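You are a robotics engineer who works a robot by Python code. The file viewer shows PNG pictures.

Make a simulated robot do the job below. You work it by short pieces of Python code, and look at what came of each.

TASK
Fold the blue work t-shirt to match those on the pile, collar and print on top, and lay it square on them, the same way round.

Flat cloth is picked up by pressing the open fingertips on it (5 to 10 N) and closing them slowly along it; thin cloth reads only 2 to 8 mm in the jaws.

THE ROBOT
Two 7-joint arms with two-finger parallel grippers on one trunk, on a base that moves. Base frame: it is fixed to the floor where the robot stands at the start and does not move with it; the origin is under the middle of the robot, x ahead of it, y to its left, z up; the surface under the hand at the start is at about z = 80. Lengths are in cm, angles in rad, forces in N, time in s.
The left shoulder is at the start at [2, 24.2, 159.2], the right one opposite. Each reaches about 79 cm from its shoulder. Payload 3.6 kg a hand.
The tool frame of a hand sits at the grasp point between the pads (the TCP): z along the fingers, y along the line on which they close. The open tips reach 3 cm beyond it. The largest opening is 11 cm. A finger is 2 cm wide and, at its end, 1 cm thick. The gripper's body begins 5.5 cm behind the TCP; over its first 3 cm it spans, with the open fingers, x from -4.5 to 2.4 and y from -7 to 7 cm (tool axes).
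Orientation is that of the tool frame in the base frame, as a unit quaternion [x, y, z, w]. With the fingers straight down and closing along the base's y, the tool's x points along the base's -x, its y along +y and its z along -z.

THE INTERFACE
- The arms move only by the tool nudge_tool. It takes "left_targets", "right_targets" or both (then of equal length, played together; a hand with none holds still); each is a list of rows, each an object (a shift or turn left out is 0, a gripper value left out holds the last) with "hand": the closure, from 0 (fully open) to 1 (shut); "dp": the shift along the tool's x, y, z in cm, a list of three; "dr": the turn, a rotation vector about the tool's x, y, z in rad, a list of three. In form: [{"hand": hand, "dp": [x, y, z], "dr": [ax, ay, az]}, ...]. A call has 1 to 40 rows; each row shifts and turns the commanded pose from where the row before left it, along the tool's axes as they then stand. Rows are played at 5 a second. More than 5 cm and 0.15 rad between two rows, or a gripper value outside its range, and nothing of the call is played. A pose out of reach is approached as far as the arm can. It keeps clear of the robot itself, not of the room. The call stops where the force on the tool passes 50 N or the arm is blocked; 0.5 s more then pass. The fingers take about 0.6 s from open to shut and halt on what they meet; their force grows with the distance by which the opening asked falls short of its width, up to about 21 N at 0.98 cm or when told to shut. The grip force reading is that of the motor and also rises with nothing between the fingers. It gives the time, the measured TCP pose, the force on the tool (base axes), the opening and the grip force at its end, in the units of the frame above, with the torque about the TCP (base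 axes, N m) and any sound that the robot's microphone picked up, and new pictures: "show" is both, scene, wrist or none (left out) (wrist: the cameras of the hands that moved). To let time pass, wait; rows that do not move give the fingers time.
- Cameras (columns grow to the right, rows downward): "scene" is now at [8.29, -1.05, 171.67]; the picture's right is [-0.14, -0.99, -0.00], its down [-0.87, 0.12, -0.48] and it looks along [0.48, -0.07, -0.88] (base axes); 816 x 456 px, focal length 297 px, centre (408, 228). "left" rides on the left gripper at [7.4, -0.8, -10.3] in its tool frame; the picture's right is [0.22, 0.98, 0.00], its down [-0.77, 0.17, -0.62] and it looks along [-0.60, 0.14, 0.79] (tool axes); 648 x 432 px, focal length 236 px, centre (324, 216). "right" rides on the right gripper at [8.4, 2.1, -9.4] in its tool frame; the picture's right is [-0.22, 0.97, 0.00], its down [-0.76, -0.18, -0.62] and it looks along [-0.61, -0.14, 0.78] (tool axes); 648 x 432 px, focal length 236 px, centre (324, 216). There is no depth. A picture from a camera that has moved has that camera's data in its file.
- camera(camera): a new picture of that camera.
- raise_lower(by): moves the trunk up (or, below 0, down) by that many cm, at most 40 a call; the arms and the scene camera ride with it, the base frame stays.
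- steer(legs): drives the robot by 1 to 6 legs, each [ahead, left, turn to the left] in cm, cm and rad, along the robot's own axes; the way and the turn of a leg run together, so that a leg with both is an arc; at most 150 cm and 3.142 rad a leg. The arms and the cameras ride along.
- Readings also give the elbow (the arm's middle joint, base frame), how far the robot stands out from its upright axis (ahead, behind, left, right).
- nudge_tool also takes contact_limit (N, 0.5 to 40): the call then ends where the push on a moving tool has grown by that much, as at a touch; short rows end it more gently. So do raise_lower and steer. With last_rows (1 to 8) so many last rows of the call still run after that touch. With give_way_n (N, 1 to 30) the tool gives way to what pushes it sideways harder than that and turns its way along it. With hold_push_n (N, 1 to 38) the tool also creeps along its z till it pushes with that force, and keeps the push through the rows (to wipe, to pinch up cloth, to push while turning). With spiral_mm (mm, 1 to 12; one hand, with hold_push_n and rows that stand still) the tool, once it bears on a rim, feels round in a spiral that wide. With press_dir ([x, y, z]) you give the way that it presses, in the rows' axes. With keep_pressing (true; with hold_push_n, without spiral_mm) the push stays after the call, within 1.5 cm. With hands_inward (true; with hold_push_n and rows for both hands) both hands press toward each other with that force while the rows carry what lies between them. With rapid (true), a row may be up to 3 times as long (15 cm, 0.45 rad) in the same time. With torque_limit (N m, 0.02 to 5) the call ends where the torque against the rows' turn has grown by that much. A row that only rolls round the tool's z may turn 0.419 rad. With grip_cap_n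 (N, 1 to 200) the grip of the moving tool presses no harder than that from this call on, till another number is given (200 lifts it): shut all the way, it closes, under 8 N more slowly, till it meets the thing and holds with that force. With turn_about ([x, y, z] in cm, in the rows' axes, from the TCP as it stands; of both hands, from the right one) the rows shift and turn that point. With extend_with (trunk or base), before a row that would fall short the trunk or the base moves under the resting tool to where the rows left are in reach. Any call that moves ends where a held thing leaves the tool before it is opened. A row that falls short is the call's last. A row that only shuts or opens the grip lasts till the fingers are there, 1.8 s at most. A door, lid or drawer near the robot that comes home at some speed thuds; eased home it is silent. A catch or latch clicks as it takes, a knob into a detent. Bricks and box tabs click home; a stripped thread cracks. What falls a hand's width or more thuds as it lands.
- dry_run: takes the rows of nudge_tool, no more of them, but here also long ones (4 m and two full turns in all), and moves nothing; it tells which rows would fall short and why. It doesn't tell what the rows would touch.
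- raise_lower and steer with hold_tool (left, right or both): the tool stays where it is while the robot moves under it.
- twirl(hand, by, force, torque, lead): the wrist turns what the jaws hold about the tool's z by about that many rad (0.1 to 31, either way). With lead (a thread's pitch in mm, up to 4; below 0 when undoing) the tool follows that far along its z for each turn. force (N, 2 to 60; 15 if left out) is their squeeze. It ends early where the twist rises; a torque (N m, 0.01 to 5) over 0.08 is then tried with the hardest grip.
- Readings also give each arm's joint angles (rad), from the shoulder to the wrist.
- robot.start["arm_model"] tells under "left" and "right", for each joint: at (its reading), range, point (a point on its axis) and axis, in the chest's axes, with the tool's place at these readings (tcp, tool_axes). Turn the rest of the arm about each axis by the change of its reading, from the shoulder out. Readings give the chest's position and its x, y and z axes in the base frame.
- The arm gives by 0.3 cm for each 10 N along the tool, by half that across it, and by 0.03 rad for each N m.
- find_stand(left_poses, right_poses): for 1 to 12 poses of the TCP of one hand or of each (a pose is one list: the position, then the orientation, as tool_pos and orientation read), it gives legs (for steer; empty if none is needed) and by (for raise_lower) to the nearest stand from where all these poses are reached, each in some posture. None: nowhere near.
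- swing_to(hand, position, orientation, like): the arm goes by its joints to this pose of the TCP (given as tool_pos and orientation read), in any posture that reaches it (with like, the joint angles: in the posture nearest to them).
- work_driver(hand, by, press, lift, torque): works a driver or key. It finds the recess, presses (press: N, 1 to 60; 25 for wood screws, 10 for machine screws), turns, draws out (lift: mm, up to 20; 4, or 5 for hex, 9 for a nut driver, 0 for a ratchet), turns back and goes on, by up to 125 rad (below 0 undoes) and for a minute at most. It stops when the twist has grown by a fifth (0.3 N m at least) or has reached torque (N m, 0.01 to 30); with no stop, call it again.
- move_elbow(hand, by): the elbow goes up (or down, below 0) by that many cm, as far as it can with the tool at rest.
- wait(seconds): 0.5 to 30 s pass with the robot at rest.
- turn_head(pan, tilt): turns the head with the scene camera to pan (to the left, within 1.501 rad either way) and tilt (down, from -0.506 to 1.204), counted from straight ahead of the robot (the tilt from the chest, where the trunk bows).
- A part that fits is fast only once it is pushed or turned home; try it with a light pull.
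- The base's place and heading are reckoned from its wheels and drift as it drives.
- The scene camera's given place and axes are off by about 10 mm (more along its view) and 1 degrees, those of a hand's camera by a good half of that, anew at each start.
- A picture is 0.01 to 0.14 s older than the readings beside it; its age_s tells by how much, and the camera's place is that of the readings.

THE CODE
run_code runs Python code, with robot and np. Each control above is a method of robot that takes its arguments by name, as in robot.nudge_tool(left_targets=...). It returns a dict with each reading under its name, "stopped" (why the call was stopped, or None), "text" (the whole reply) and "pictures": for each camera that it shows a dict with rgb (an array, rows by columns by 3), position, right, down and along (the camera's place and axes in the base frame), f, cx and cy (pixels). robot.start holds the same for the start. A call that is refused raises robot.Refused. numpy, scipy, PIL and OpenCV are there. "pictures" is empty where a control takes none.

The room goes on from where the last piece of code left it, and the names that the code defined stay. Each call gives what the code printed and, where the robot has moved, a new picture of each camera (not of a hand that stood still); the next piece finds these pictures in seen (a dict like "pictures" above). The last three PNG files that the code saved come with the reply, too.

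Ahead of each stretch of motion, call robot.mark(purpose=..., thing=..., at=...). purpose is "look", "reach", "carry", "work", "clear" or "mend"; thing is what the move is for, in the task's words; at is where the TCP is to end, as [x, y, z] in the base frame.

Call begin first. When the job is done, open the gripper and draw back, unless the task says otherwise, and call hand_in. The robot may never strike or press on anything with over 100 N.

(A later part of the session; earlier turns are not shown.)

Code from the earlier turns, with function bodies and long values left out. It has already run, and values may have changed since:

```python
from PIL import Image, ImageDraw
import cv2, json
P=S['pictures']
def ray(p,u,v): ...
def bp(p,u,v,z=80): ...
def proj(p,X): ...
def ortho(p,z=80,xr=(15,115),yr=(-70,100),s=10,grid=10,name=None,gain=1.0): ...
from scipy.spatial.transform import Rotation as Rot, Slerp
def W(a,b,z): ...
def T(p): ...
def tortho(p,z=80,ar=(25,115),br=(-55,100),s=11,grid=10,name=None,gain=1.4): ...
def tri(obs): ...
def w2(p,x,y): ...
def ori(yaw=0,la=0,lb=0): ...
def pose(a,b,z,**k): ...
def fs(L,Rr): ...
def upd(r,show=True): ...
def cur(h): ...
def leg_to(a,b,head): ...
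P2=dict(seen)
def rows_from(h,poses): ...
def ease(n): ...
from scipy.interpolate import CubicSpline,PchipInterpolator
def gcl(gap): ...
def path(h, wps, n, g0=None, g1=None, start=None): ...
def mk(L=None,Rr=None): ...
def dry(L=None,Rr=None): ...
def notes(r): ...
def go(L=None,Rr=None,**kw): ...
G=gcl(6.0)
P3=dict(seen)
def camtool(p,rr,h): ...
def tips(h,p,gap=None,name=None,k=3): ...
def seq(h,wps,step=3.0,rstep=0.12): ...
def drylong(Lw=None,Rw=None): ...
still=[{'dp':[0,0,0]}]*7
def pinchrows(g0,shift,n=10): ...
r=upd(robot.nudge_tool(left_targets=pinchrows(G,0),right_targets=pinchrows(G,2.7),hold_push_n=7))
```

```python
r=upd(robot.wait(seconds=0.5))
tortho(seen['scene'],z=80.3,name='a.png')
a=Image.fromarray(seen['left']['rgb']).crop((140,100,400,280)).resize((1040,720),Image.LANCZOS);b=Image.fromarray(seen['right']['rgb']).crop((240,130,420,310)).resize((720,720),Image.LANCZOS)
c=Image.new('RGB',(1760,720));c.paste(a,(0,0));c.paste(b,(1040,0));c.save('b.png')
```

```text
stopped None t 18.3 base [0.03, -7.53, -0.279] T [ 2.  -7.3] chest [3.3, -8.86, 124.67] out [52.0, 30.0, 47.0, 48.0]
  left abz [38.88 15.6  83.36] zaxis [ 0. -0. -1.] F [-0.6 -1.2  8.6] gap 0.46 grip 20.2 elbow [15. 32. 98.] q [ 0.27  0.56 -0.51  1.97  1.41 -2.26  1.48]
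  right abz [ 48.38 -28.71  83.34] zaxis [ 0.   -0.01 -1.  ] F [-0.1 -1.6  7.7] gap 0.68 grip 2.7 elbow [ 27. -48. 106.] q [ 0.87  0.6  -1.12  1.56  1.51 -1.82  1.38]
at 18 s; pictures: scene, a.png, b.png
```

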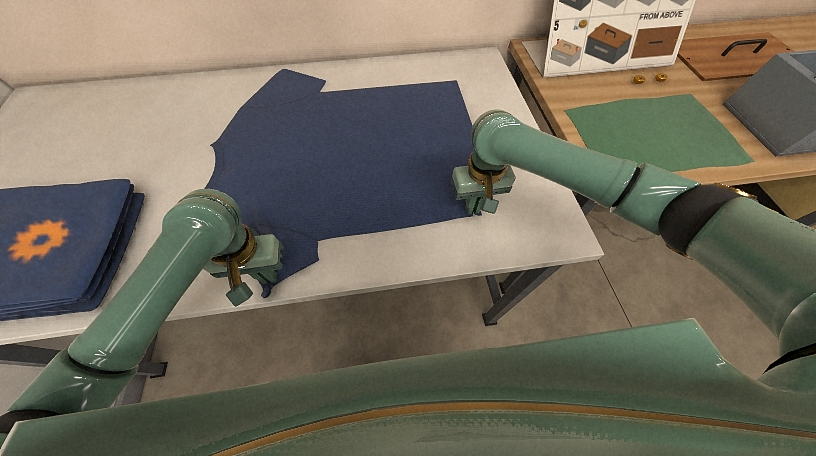

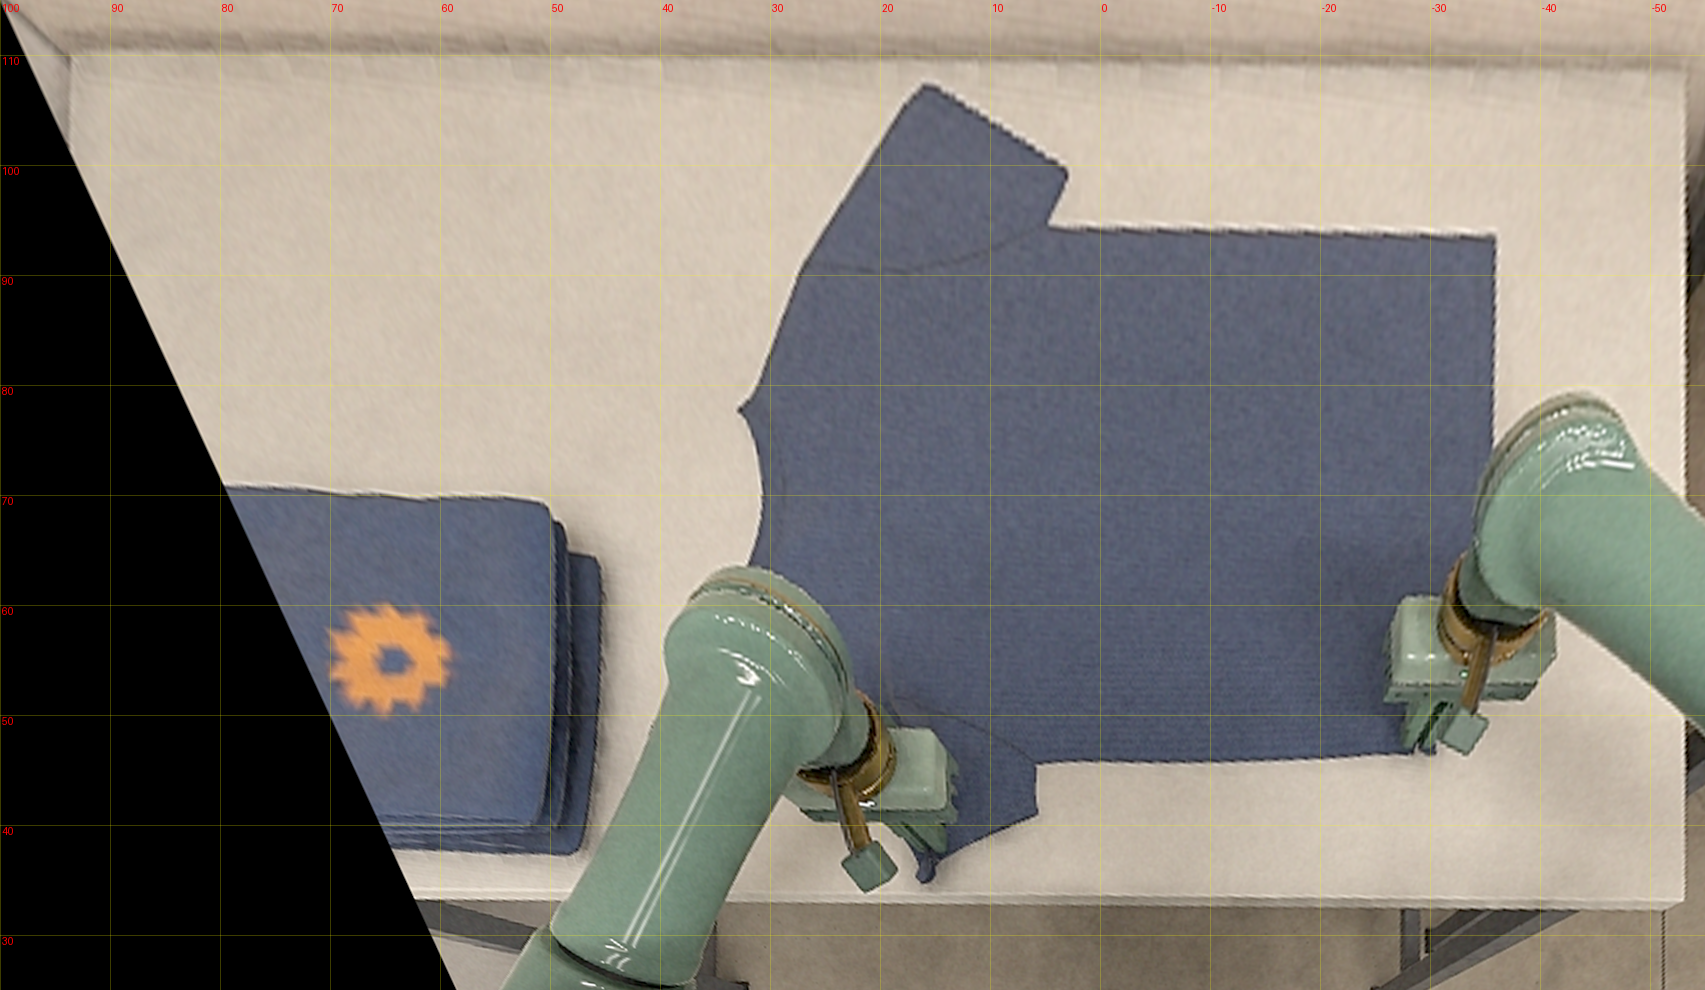

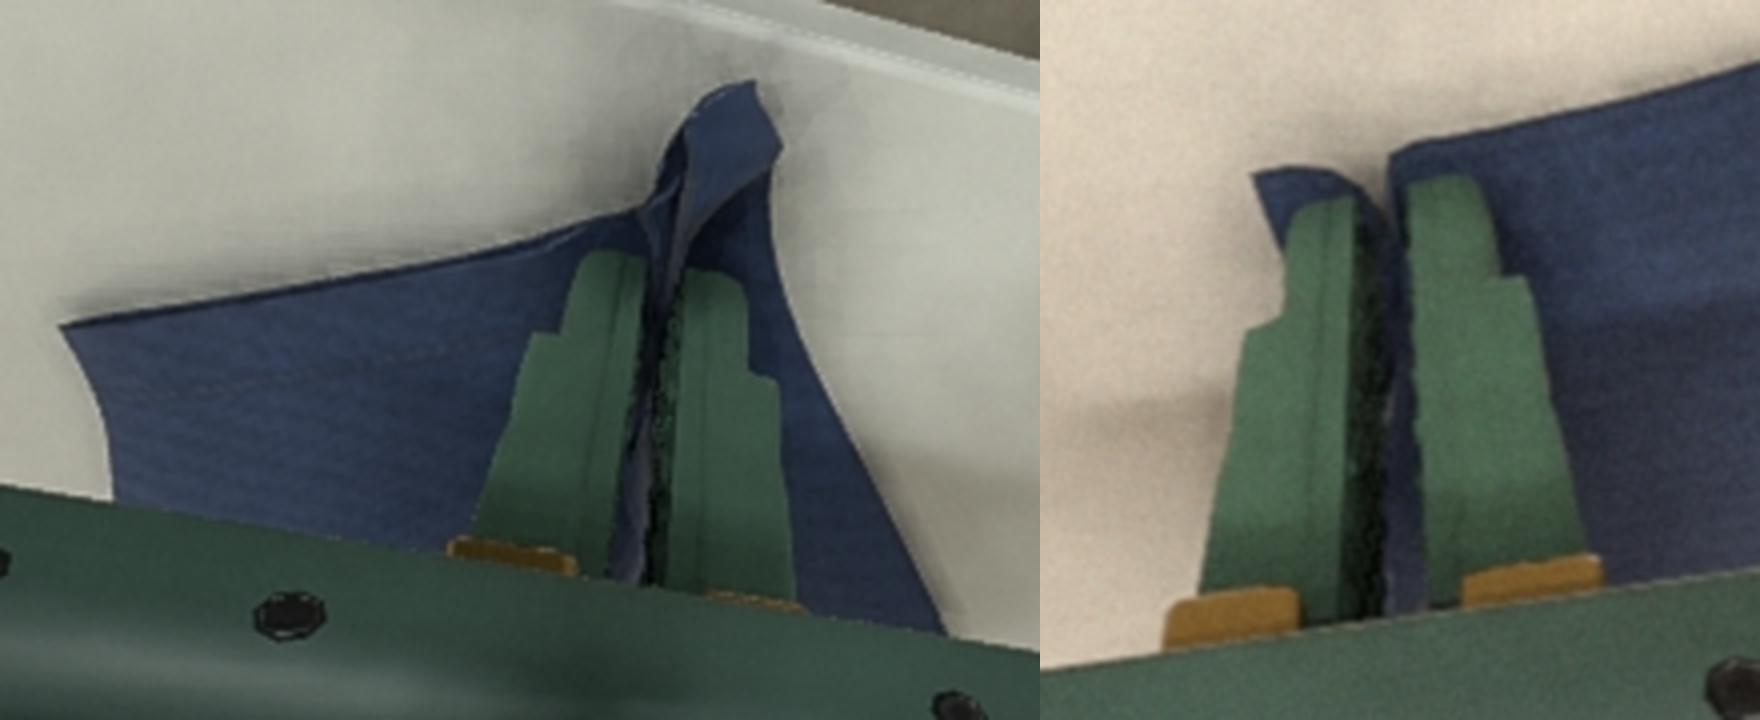

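```python
r=upd(robot.nudge_tool(right_targets=[{'hand':1.0}]));notes(r)
```

```text
stopped None t 18.6 base [0.03, -7.53, -0.279] T [ 2.  -7.3] chest [3.3, -8.86, 124.67] out [52.0, 30.0, 47.0, 48.0]
  left abz [38.88 15.6  83.36] zaxis [ 0. -0. -1.] F [-0.5 -1.3  8.6] gap 0.46 grip 20.7 elbow [15. 32. 98.] q [ 0.27  0.56 -0.51  1.97  1.41 -2.26  1.48]
  right abz [ 48.38 -28.71  83.34] zaxis [ 0.   -0.01 -1.  ] F [ 0.  -1.6  7.7] gap 0.68 grip 2.7 elbow [ 27. -48. 106.] q [ 0.87  0.6  -1.12  1.56  1.51 -1.82  1.38]
  >> right joints allow a turn about the tool's z of: [1.571, -4.363]
at 19 s; pictures: scene
```

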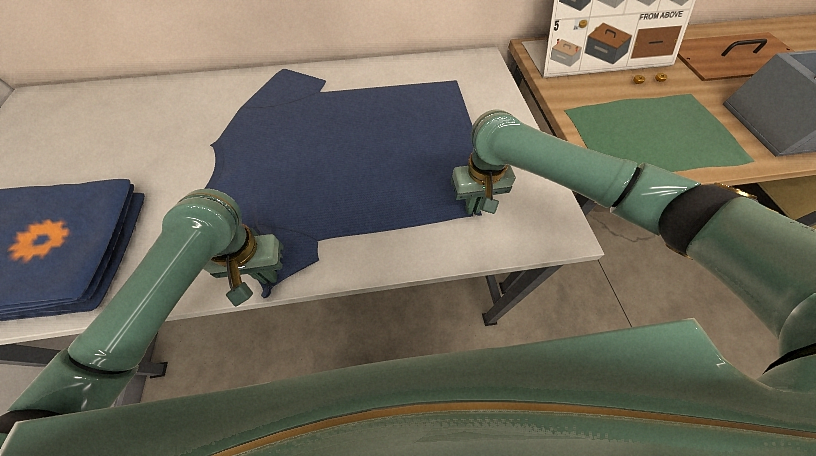

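```python
robot.mark(purpose='work',thing='blue work t-shirt: lift the near side and draw it into reach',at=list(W(20.5,15.6,90)))
L=[(W(38.88,15.6,z),ori(),1.0) for z in(83.55,83.8,84.4,85.2)];Rr=[(W(48.38,-28.7,z),ori(),1.0) for z in(83.55,83.8,84.4,85.2)]
r=go(L,Rr)
```

```text
stopped None t 19.9 base [0.03, -7.52, -0.279] T [ 2.  -7.2] chest [3.44, -8.87, 124.67] out [52.0, 30.0, 48.0, 48.0]
  left abz [38.83 15.66 84.98] zaxis [ 0.    0.01 -1.  ] F [ 0.4  0.1 -0.1] gap 0.46 grip 20.1 elbow [16. 33. 99.] q [ 0.3   0.59 -0.52  2.01  1.48 -2.32  1.55]
  right abz [ 48.27 -28.58  84.92] zaxis [ 0.  0. -1.] F [-0.   0.1 -0.4] gap 0.38 grip 21.1 elbow [ 27. -48. 107.] q [ 0.89  0.62 -1.11  1.6   1.56 -1.86  1.42]
  >> left joints allow a turn about the tool's z of: [4.538, -1.745]
  >> right joints allow a turn about the tool's z of: [1.571, -4.363]
at 20 s; pictures: scene, right, left
```

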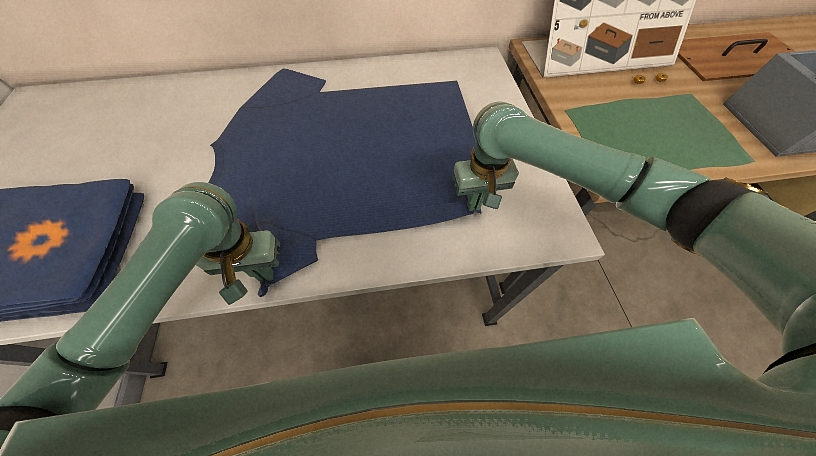

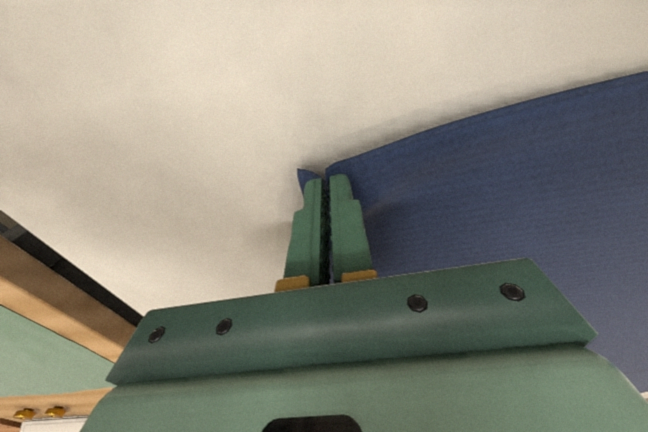

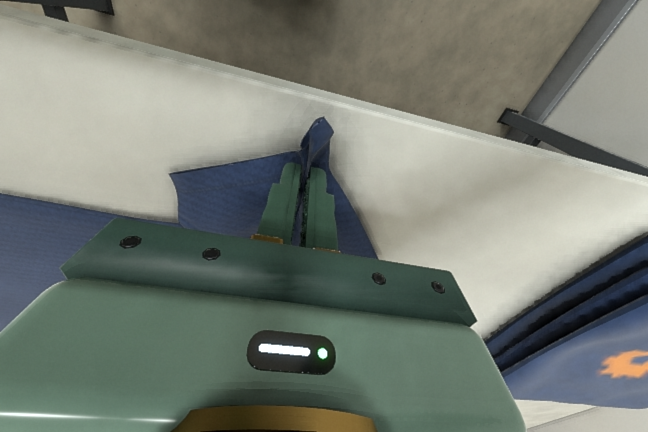

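```python
r=upd(robot.raise_lower(by=6));notes(r)
L=path('left',[((20.5,14.8,89.5),ori(la=-5))],14);Rr=path('right',[((29.7,-28.6,88),ori())],14)
d=dry(L,Rr)
if 'every row' in d['text']: r=go(L,Rr)
```

```text
stopped None t 21.3 base [0.03, -7.52, -0.279] T [ 2.  -7.2] chest [2.2, -8.51, 130.65] out [52.0, 30.0, 53.0, 48.0]
  left abz [38.87 15.6  90.84] zaxis [ 0.    0.01 -1.  ] F [ 0.4 -0.4 -0.5] gap 0.46 grip 21.0 elbow [ 20.  38. 112.] q [ 0.63  0.83 -1.02  1.96  1.51 -1.89  1.56]
  right abz [ 48.38 -28.56  90.8 ] zaxis [ 0.  0. -1.] F [-0.1 -0.  -0.2] gap 0.38 grip 21.0 elbow [ 27. -48. 114.] q [ 0.95  0.62 -1.22  1.53  1.58 -1.77  1.37]
every row is in reach
stopped None t 25.0 base [0.03, -7.53, -0.279] T [ 2.  -7.3] chest [2.1, -8.48, 130.64] out [33.0, 30.0, 56.0, 54.0]
  left abz [20.45 14.75 89.63] zaxis [-0.08  0.   -1.  ] F [ 0.5 -0.2 -0.2] gap 0.46 grip 20.6 elbow [ 13.  42. 113.] q [ 0.32  1.03 -1.17  2.41  1.26 -1.84  1.88]
  right abz [ 29.61 -28.58  88.15] zaxis [-0.01 -0.   -1.  ] F [ 0.3 -0.  -0.1] gap 0.38 grip 20.8 elbow [ 19. -55. 113.] q [ 0.68  0.9  -1.36  2.16  1.32 -1.73  1.78]
  >> left joints allow a turn about the tool's z of: [4.887, -1.222]
  >> right joints allow a turn about the tool's z of: [1.222, -4.887]
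at 25 s; pictures: scene, right, left
```

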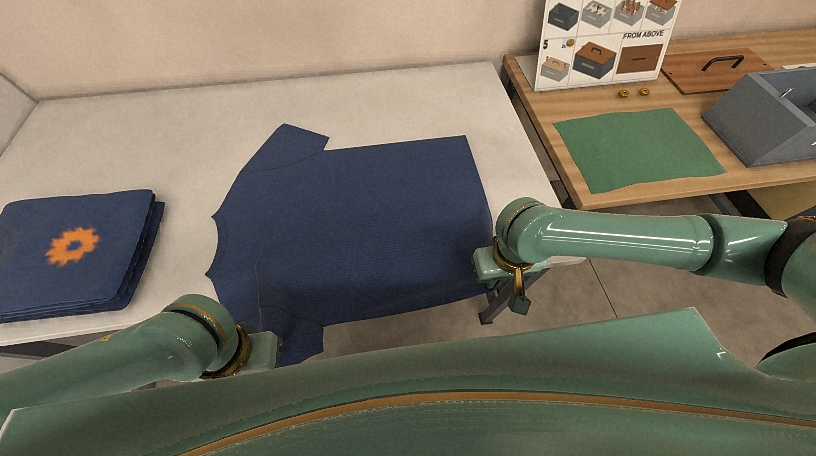

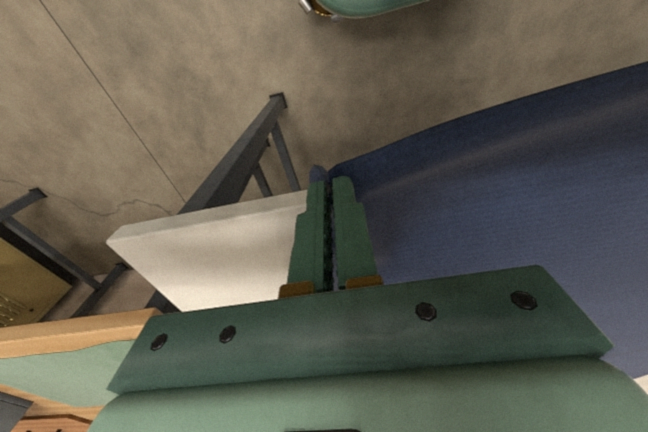

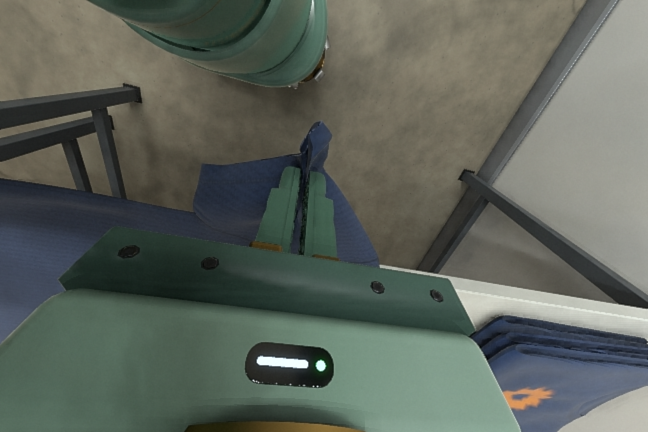

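```python
P4=dict(seen)
tortho(seen['scene'],z=80.3,name='a.png',ar=(20,100),br=(-45,45),s=16,grid=5)
# pile: print centre from many views
def orange(p):
    im=p['rgb'].astype(float); m=(im[...,0]>150)&(im[...,0]>im[...,2]*1.7)&(im[...,0]>im[...,1]*1.2)
    n,lab,st,c=cv2.connectedComponentsWithStats(m.astype(np.uint8))
    return [(st[i,4],c[i]+0.5) for i in range(1,n) if st[i,4]>150]
obs=[]
for p,g in((P['scene'],(254,224)),(P2['scene'],(155,272)),(P4['scene'],(72,245)),(P2['left'],(583,283)),(P3['left'],(565,278))):
    o=min(orange(p),key=lambda x:np.linalg.norm(x[1]-g)); obs.append((p,*o[1])); print(o,[np.round(T(bp(p,*o[1],z))[:2],1) for z in(84,85,86)])
print(T(tri(obs)))
a=tortho(P4['scene'],z=84.8,ar=(30,70),br=(42,86),s=18,grid=5);b=tortho(P2['scene'],z=84.8,ar=(30,70),br=(42,86),s=18,grid=5)
c=Image.new('RGB',(1600,720));c.paste(a,(0,0));c.paste(b,(800,0));c.save('b.png')
```

```text
(np.int32(344), array([254.34883721, 223.02034884])) [array([51.7, 59.3]), array([51.2, 58.7]), array([50.7, 58. ])]
(np.int32(548), array([155.08394161, 272.58576642])) [array([52. , 59.6]), array([51.5, 58.8]), array([50.9, 57.9])]
(np.int32(969), array([ 72.32765738, 245.62280702])) [array([52.3, 59.8]), array([51.7, 58.7]), array([51. , 57.5])]
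(np.int32(658), array([582.59270517, 283.35410334])) [array([53.4, 61.6]), array([52.4, 59.4]), array([51.5, 57.3])]
(np.int32(1254), array([564.50717703, 278.73046252])) [array([53.3, 61.1]), array([52.4, 59.1]), array([51.4, 57.2])]
[51.47450484 58.26103533 85.46128201]
at 25 s; pictures: a.png, b.png
```

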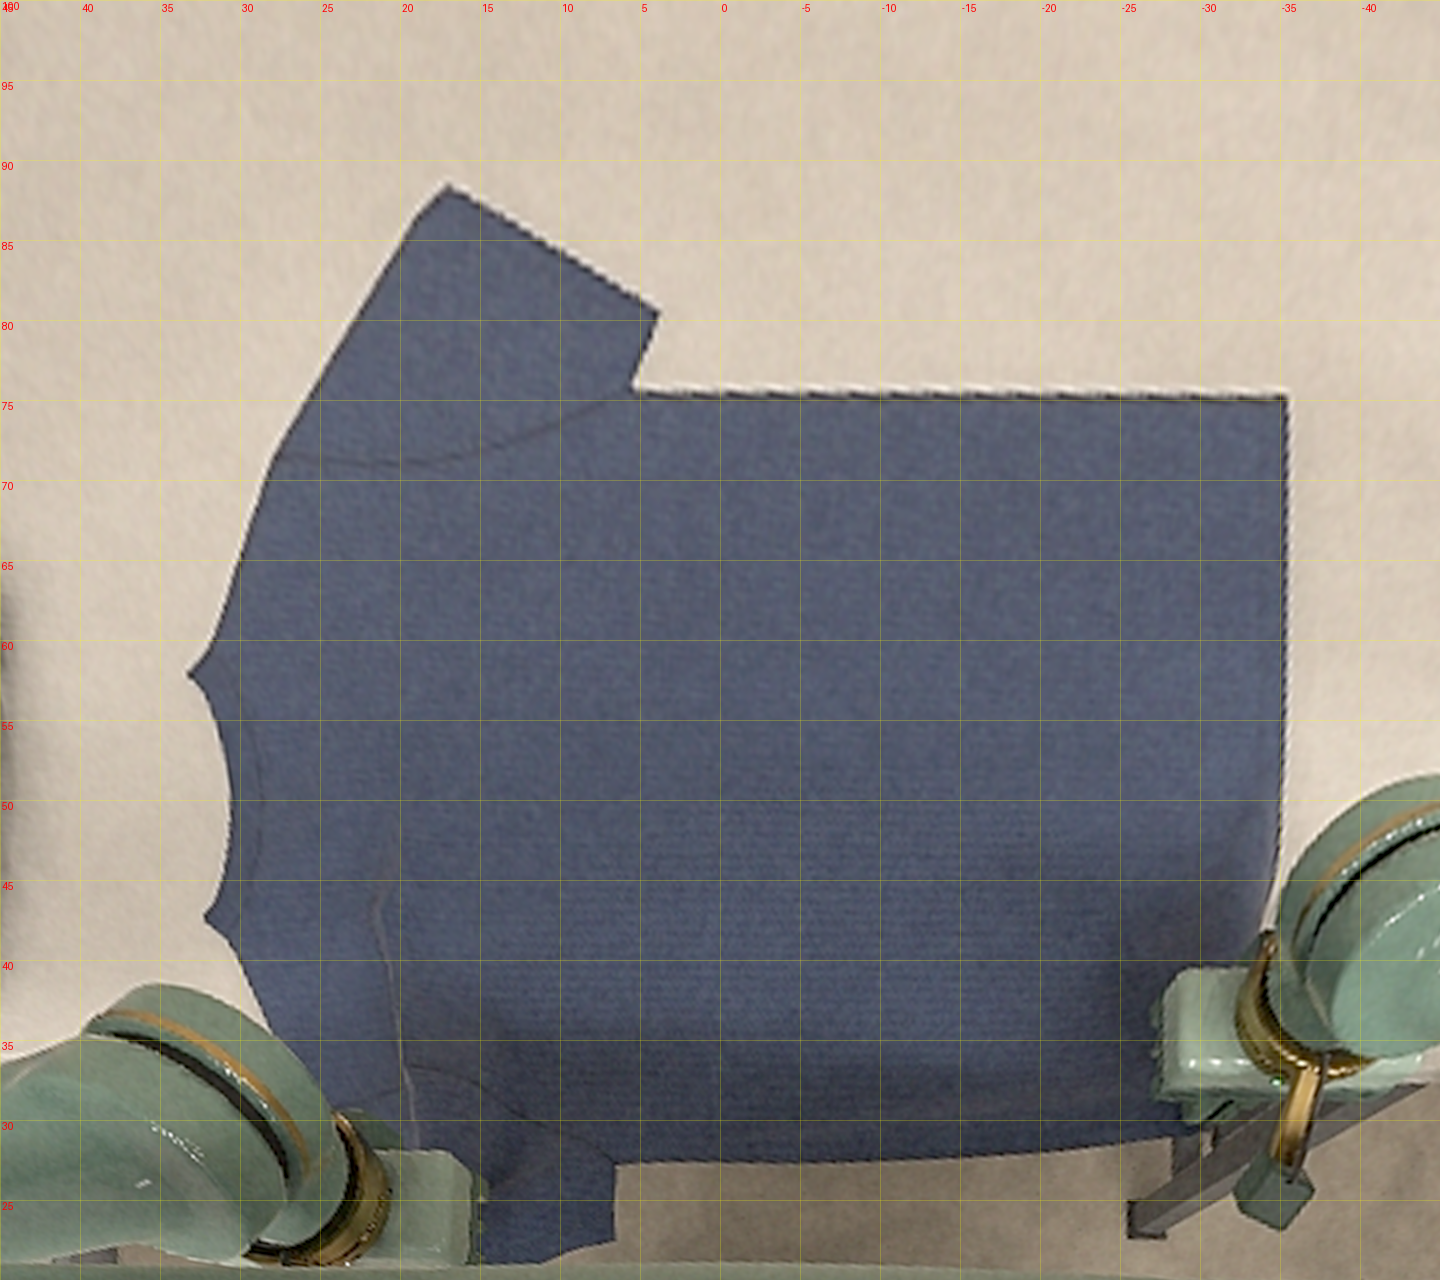

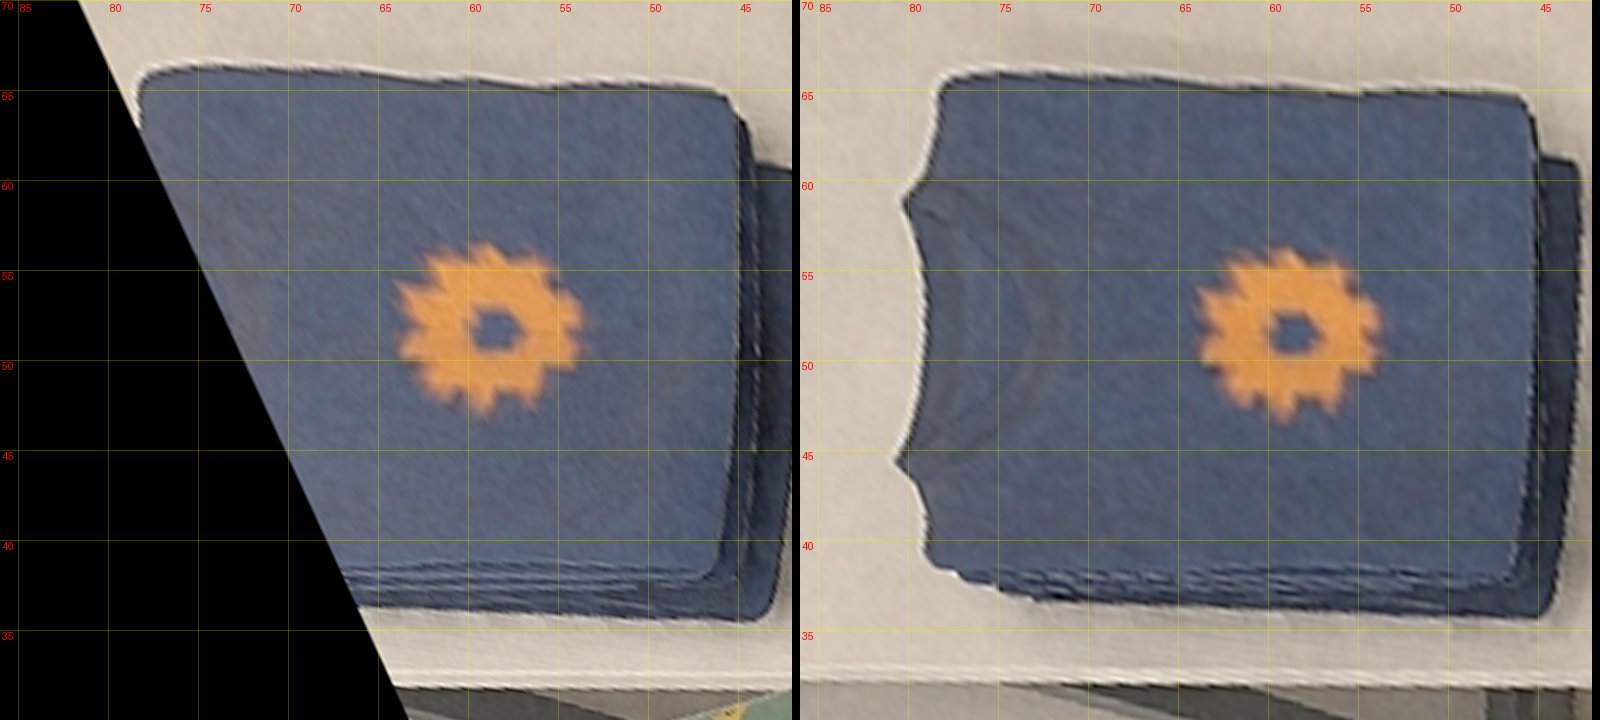

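```python
def tcp_from_tip(tip,Q): return W(*tip)-3*Q.apply([0,0,1])
def tipnow(h):
    p,R=cur(h); return T(p+3*R.apply([0,0,1]))
def tippath(h,wps,n,g=None):
    p,R=cur(h); pts=np.array([tipnow(h)]+[w[0] for w in wps],float); Rs=Rot.concatenate([R]+[w[1] for w in wps])
    s=np.linspace(0,1,len(pts)); f=CubicSpline(s,pts,bc_type='natural'); sl=Slerp(s,Rs)
    out=[]
    for x in np.clip(ease(n),0,1):
        Q=sl(x); gg=None if g is None else float(np.interp(x,np.linspace(0,1,len(g)),g))
        out.append((tcp_from_tip(f(x),Q),Q,gg))
    return out
ZT=80.3
print(tipnow('left'),tipnow('right'))
L=tippath('left',[((25.5,14.8,ZT+12.8),ori(la=-10)),((34,14.8,ZT+17),ori(la=-15)),((43,14.8,ZT+16.5),ori(la=-20))],14)
Rr=tippath('right',[((32.8,-28.6,ZT+7.2),ori(la=-7)),((36.6,-28.6,ZT+8.3),ori(la=-14)),((40.3,-28.6,ZT+7.8),ori(la=-20))],14)
d=dry(L,Rr)
```

```text
[20.1945474  14.74915141 86.64079157] [ 29.58451965 -28.57981929  85.15009594]
every row is in reach
at 25 s; pictures: scene
```

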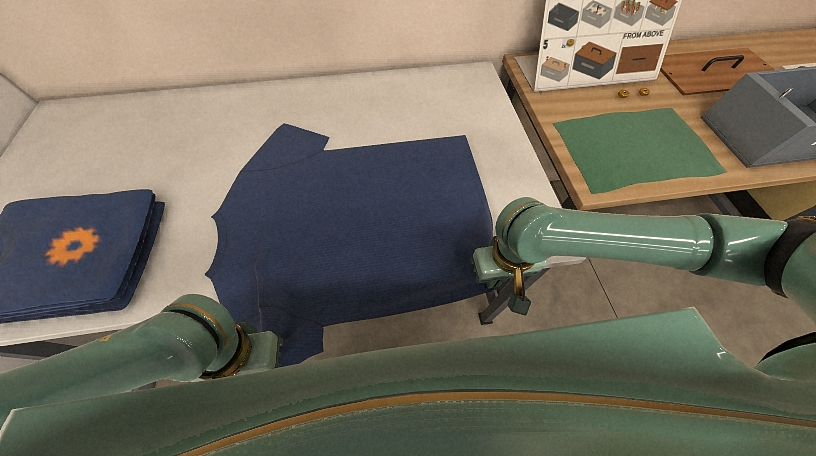

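```python
robot.mark(purpose='work',thing='blue work t-shirt: fold the near side in',at=list(W(55,14.8,85)))
r=go(L,Rr)
print(robot.find_stand(left_poses=[pose(83,15.6,83.3,la=15),pose(56,14.8,85,la=-40)],right_poses=[pose(73.5,-31,83.3,la=10),pose(46,-28.6,85,la=-40)])['text'])
```

```text
stopped None t 28.7 base [0.03, -7.53, -0.279] T [ 2.  -7.3] chest [2.12, -8.49, 130.64] out [54.0, 30.0, 50.0, 48.0]
  left abz [44.13 14.83 99.56] zaxis [-0.35 -0.   -0.94] F [ 0.4 -0.8  0. ] gap 0.46 grip 20.3 elbow [ 29.  34. 117.] q [ 1.04  0.69 -1.12  1.6   2.27 -2.36  1.74]
  right abz [ 41.33 -28.45  90.97] zaxis [-0.34  0.   -0.94] F [-0.1  0.2 -0.4] gap 0.38 grip 20.8 elbow [ 28. -48. 115.] q [ 0.99  0.64 -1.33  1.54  1.99 -1.99  1.51]
  >> left joints allow a turn about the tool's z of: [5.061, -1.92]
  >> right joints allow a turn about the tool's z of: [1.571, -4.887]
legs: [[22.5, 0.0, 0.0]]
by: -10.0
at 30 s; pictures: scene, right, left
```

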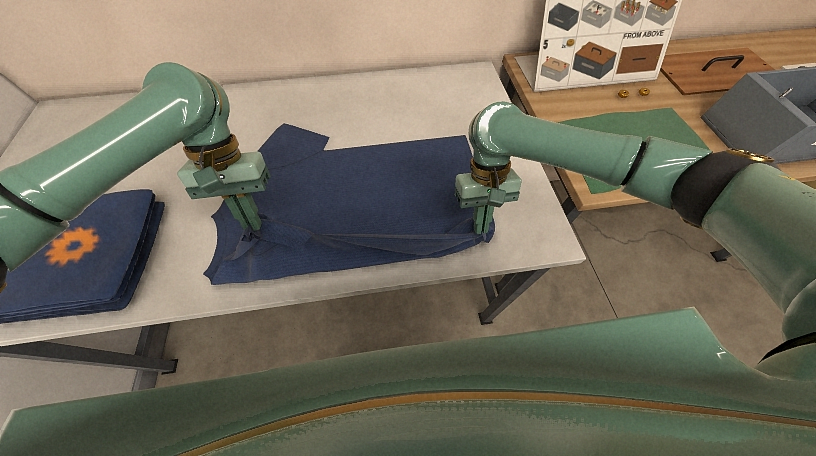

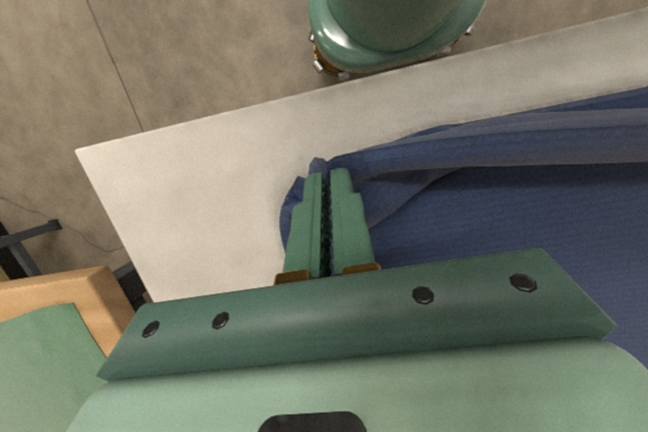

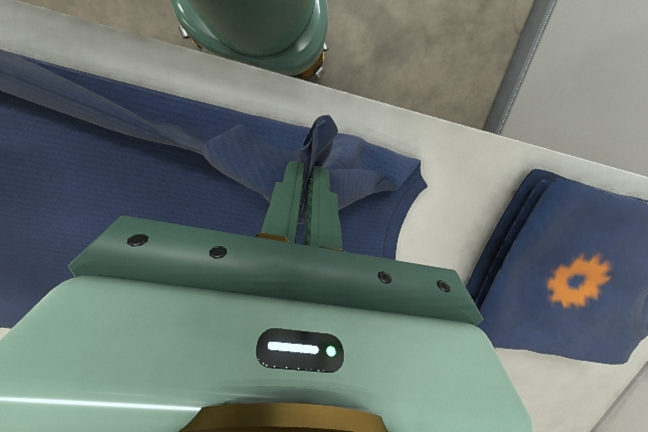

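```python
P5=dict(seen)
Image.fromarray(seen['scene']['rgb']).crop((170,110,530,310)).resize((1800,1000),Image.LANCZOS).point(lambda v:int(255*(v/255)**0.7)).save('a.png')
tortho(seen['scene'],z=80.3,name='b.png',ar=(28,92),br=(-45,45),s=16,grid=5)
tortho(seen['left'],z=80.3,name='c.png',ar=(15,75),br=(-40,50),s=16,grid=5)
for u in [(352,72),(335,70)]: print([np.round(T(bp(seen['right'],*u,z)),1) for z in (10,30,50,70)])
for u in [(265,74),(280,76)]: print([np.round(T(bp(seen['left'],*u,z)),1) for z in (10,30,50,70)])
```

```text
[array([ 18.4, -19.7,  10. ]), array([ 22.4, -21.2,  30. ]), array([ 26.4, -22.7,  50. ]), array([ 30.5, -24.2,  70. ])]
[array([ 16.5, -25.2,  10. ]), array([ 20.9, -25.5,  30. ]), array([ 25.4, -25.8,  50. ]), array([ 29.8, -26.1,  70. ])]
[array([22.3, -3.5, 10. ]), array([25.9, -0. , 30. ]), array([29.5,  3.5, 50. ]), array([33.1,  7. , 70. ])]
[array([21.7,  1.9, 10. ]), array([25.4,  4.4, 30. ]), array([29.1,  6.8, 50. ]), array([32.8,  9.2, 70. ])]
at 30 s; pictures: a.png, b.png, c.png
```

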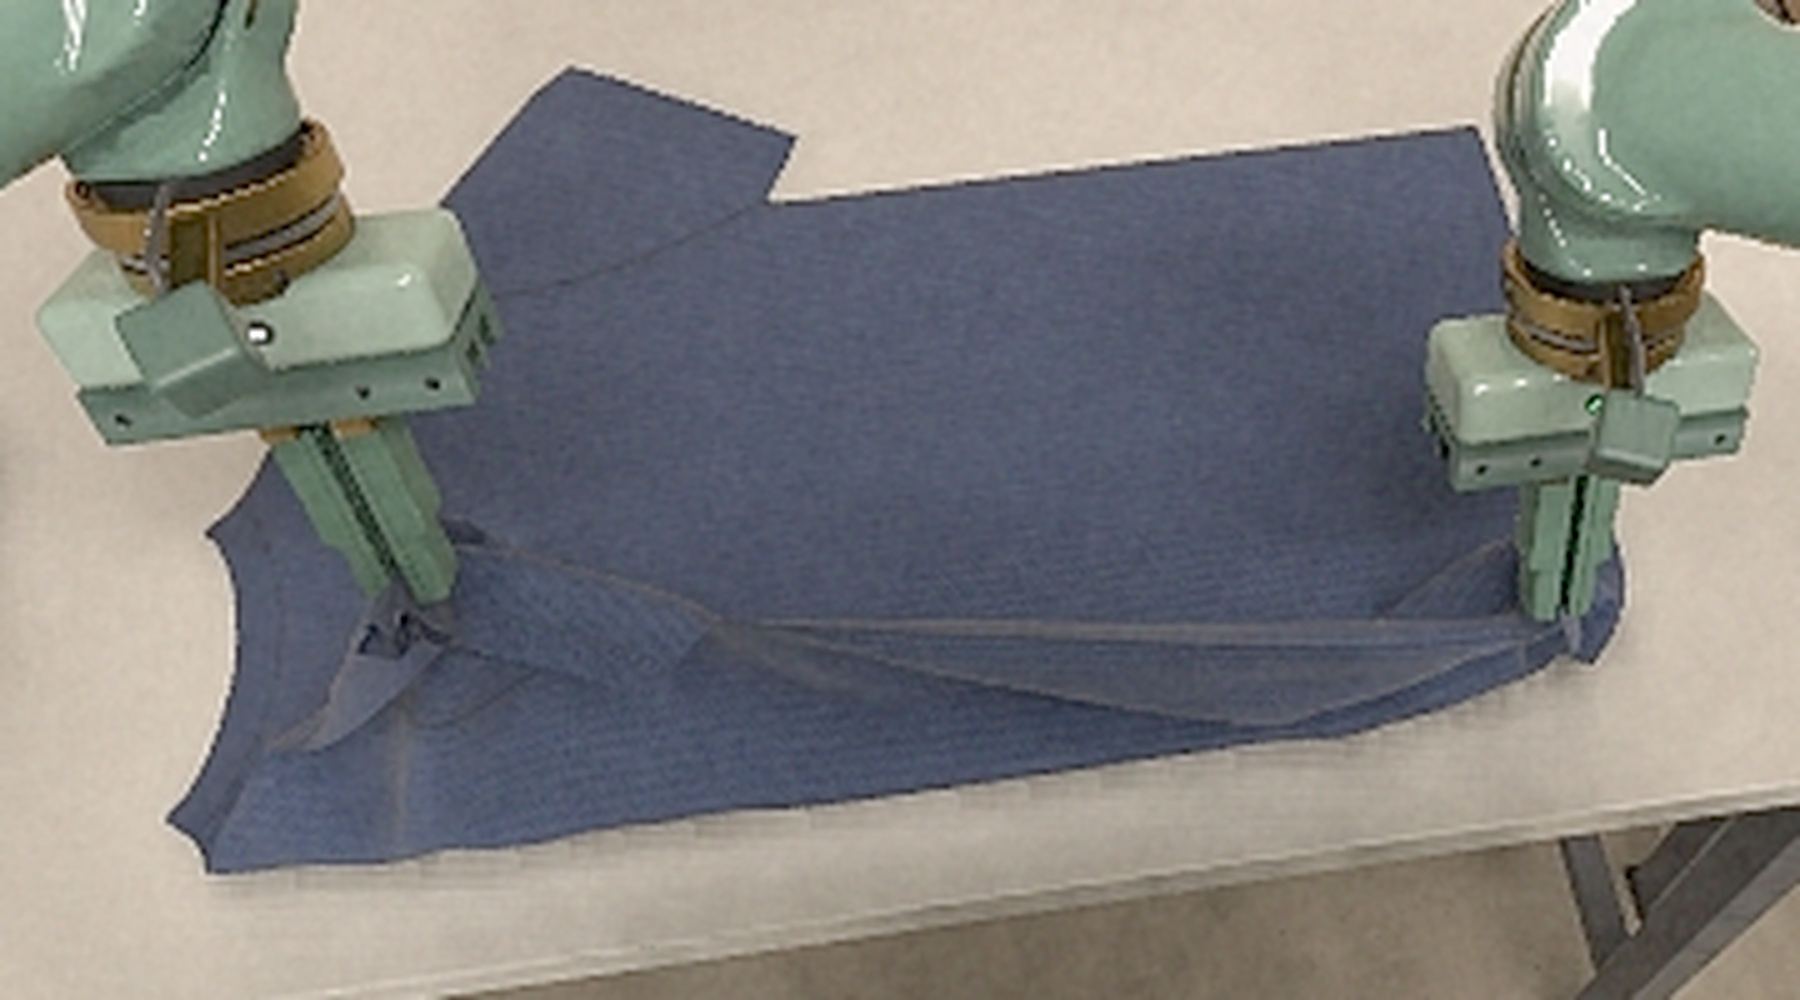

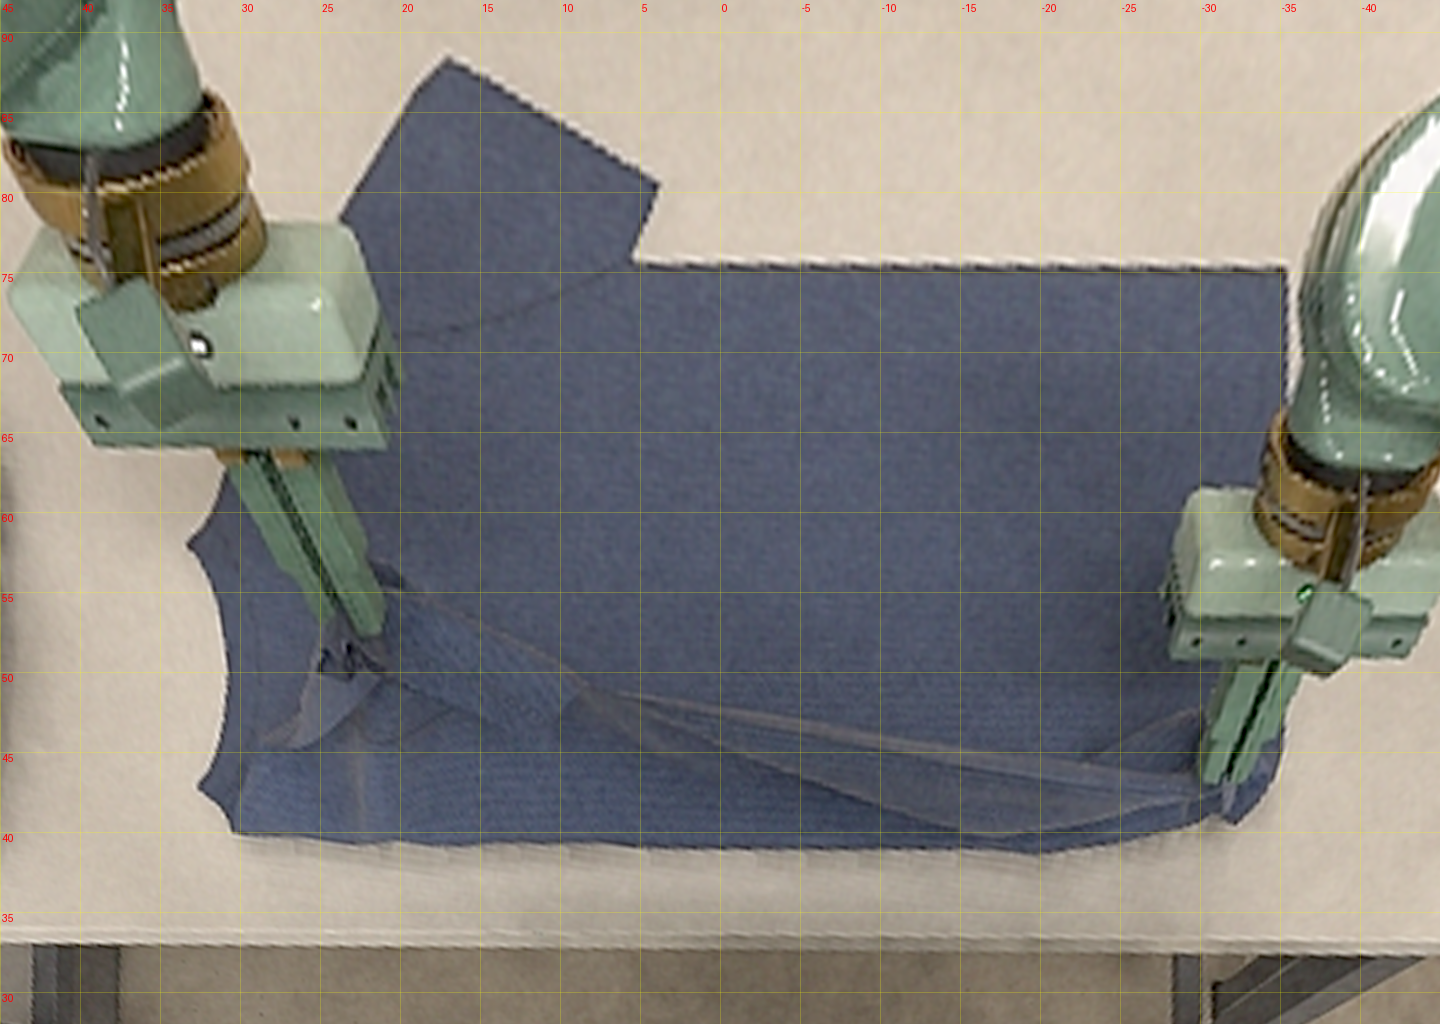

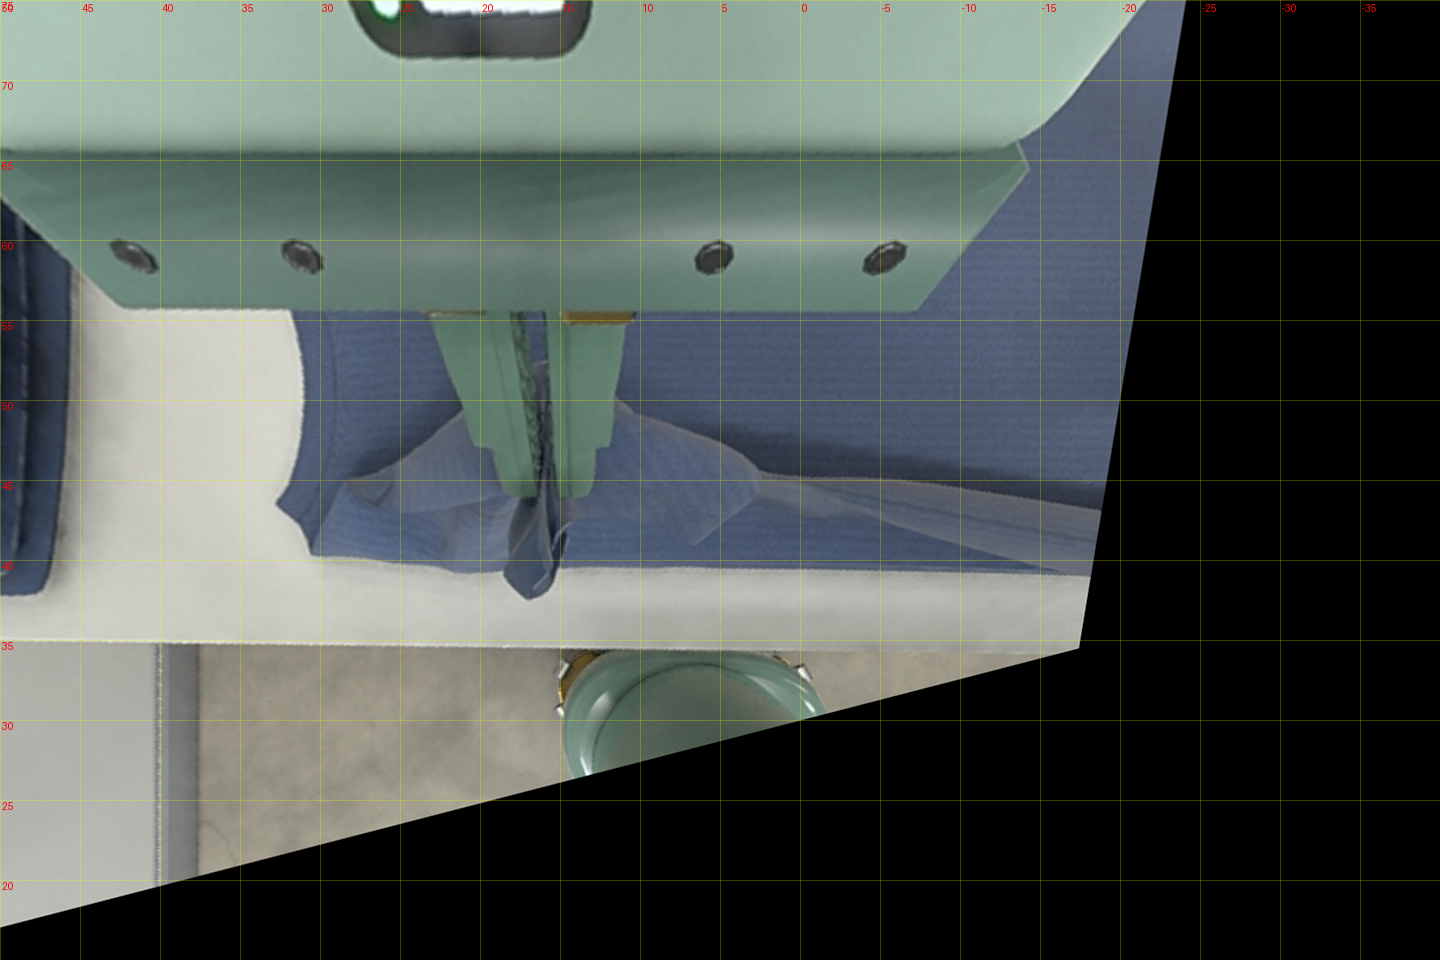

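```python
L=tippath('left',[((42.6,14.6,ZT+13.8),ori(la=-30))],5)
Rr=tippath('right',[((39.8,-28.8,ZT+5.6),ori(la=-30))],5)
d=dry(L,Rr)
if 'every row' in d['text']:
    r=go(L,Rr)
    r=upd(robot.steer(legs=[[17.5,0,0]],hold_tool='both'));notes(r)
```

```text
every row is in reach
stopped None t 31.1 base [0.03, -7.53, -0.279] T [ 2.  -7.3] chest [2.11, -8.47, 130.64] out [56.0, 30.0, 47.0, 45.0]
  left abz [44.1  14.54 96.72] zaxis [-0.5   0.01 -0.87] F [ 0.6 -1.1  0.5] gap 0.46 grip 20.1 elbow [ 30.  31. 117.] q [ 1.06  0.6  -1.21  1.37  2.39 -2.42  1.69]
  right abz [ 41.35 -28.83  88.54] zaxis [-0.5  -0.   -0.87] F [0.2 0.1 0.1] gap 0.38 grip 20.7 elbow [ 29. -45. 114.] q [ 1.    0.53 -1.36  1.27  2.13 -2.09  1.42]
  >> left joints allow a turn about the tool's z of: [4.887, -2.094]
  >> right joints allow a turn about the tool's z of: [1.745, -4.712]
stopped None t 35.7 base [17.23, -13.03, -0.285] T [20.  -8.1] chest [19.46, -13.57, 130.67] out [40.0, 32.0, 54.0, 52.0]
  left abz [44.82 14.41 96.63] zaxis [-0.5   0.   -0.86] F [ 0.6 -1.3  0.5] gap 0.46 grip 20.7 elbow [ 40.  39. 116.] q [ 0.81  0.93 -1.22  2.12  2.24 -2.18  1.92]
  right abz [ 41.79 -29.09  88.53] zaxis [-0.5   0.   -0.87] F [0.4 0.5 0. ] gap 0.38 grip 21.2 elbow [ 39. -54. 113.] q [ 0.78  0.84 -1.44  1.99  1.92 -1.89  1.73]
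at 36 s; pictures: scene, right, left
```

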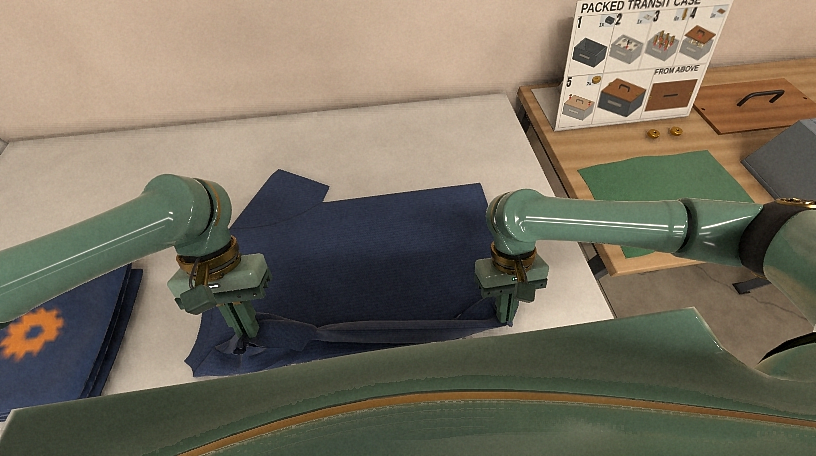

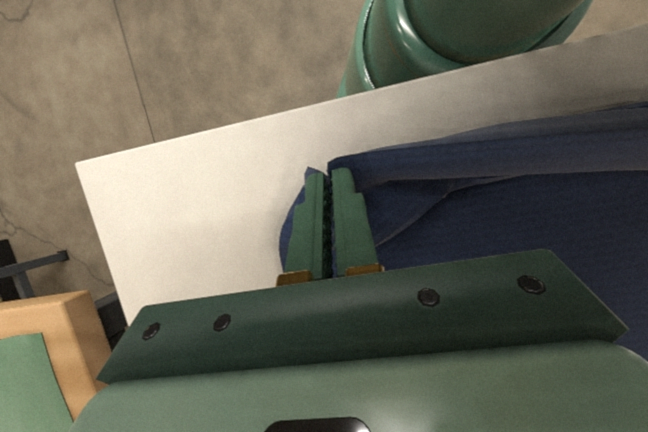

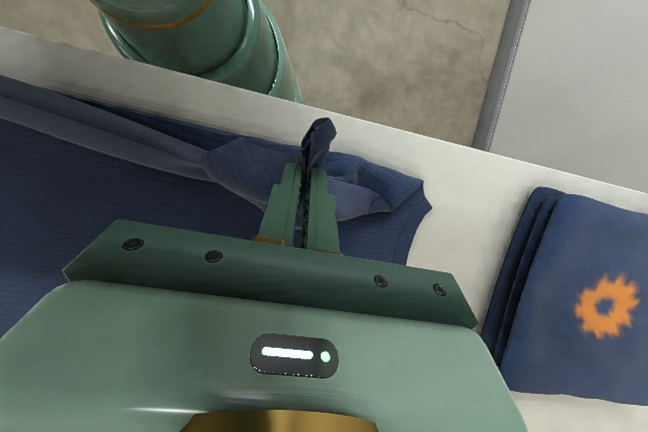

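```python
def three(ar=(30,92),br=(-45,45),z=80.3,s=16,cams=('scene','left','right')):
    for h,n in zip(cams,'abc'): tortho(seen[h],z=z,name=n+'.png',ar=ar,br=br,s=s,grid=5,gain=1.6)
tortho(seen['scene'],z=80.3,name='a.png',ar=(30,92),br=(-45,45),s=16,grid=5,gain=1.6)
a=tortho(seen['left'],z=80.3,ar=(30,56),br=(-45,45),s=16,grid=5,gain=1.6);b=tortho(seen['right'],z=80.3,ar=(30,56),br=(-45,45),s=16,grid=5,gain=1.6)
c=Image.new('RGB',(a.width,a.height*2));c.paste(a,(0,0));c.paste(b,(0,a.height));c.save('b.png')
print(tipnow('left'),tipnow('right'))
for la in(-50,-60,-70,-80):
    L=tippath('left',[((48,14.6,ZT+11),ori(la=-30+(la+30)/3)),((52,14.8,ZT+7),ori(la=-30+(la+30)*2/3)),((54,15,ZT+3),ori(la=la))],14)
    Rr=tippath('right',[((42,-29,ZT+5),ori(la=-30+(la+30)/3)),((43.5,-29,ZT+4),ori(la=-30+(la+30)*2/3)),((44.7,-29,ZT+3),ori(la=la))],14)
    print(la);d=dry(L,Rr)
```

```text
[43.31132433 14.41993164 94.03758511] [ 40.29178763 -29.089902    85.93047959]
-50
every row is in reach
-60
every row is in reach
-70
left hand would fall short: row 12, 13, 14 (row 12: joint 5, 6 at its end (1 is at the shoulder); short by 0.8 cm and 0.035 rad; the last pose is in reach with the trunk moved by -10.0 cm; with extend_with the robot looks for a place from which the rows are in reach)
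-80
left hand would fall short: row 9, 10, 11, 12, 13, 14 (row 9: joint 5 at its end (1 is at the shoulder); short by 0.9 cm and 0.052 rad; the last pose is in reach with the trunk moved by -15.0 cm; with extend_with the robot looks for a place from which the rows are in reach)
right hand would fall short: row 12, 13 (row 12: joint 5 at its end (1 is at the shoulder); short by 0.3 cm and 0.052 rad; the last pose is in reach with the trunk moved by -10.0 cm; with extend_with the robot looks for a place from which the rows are in reach)
at 37 s; pictures: scene, a.png, b.png
```

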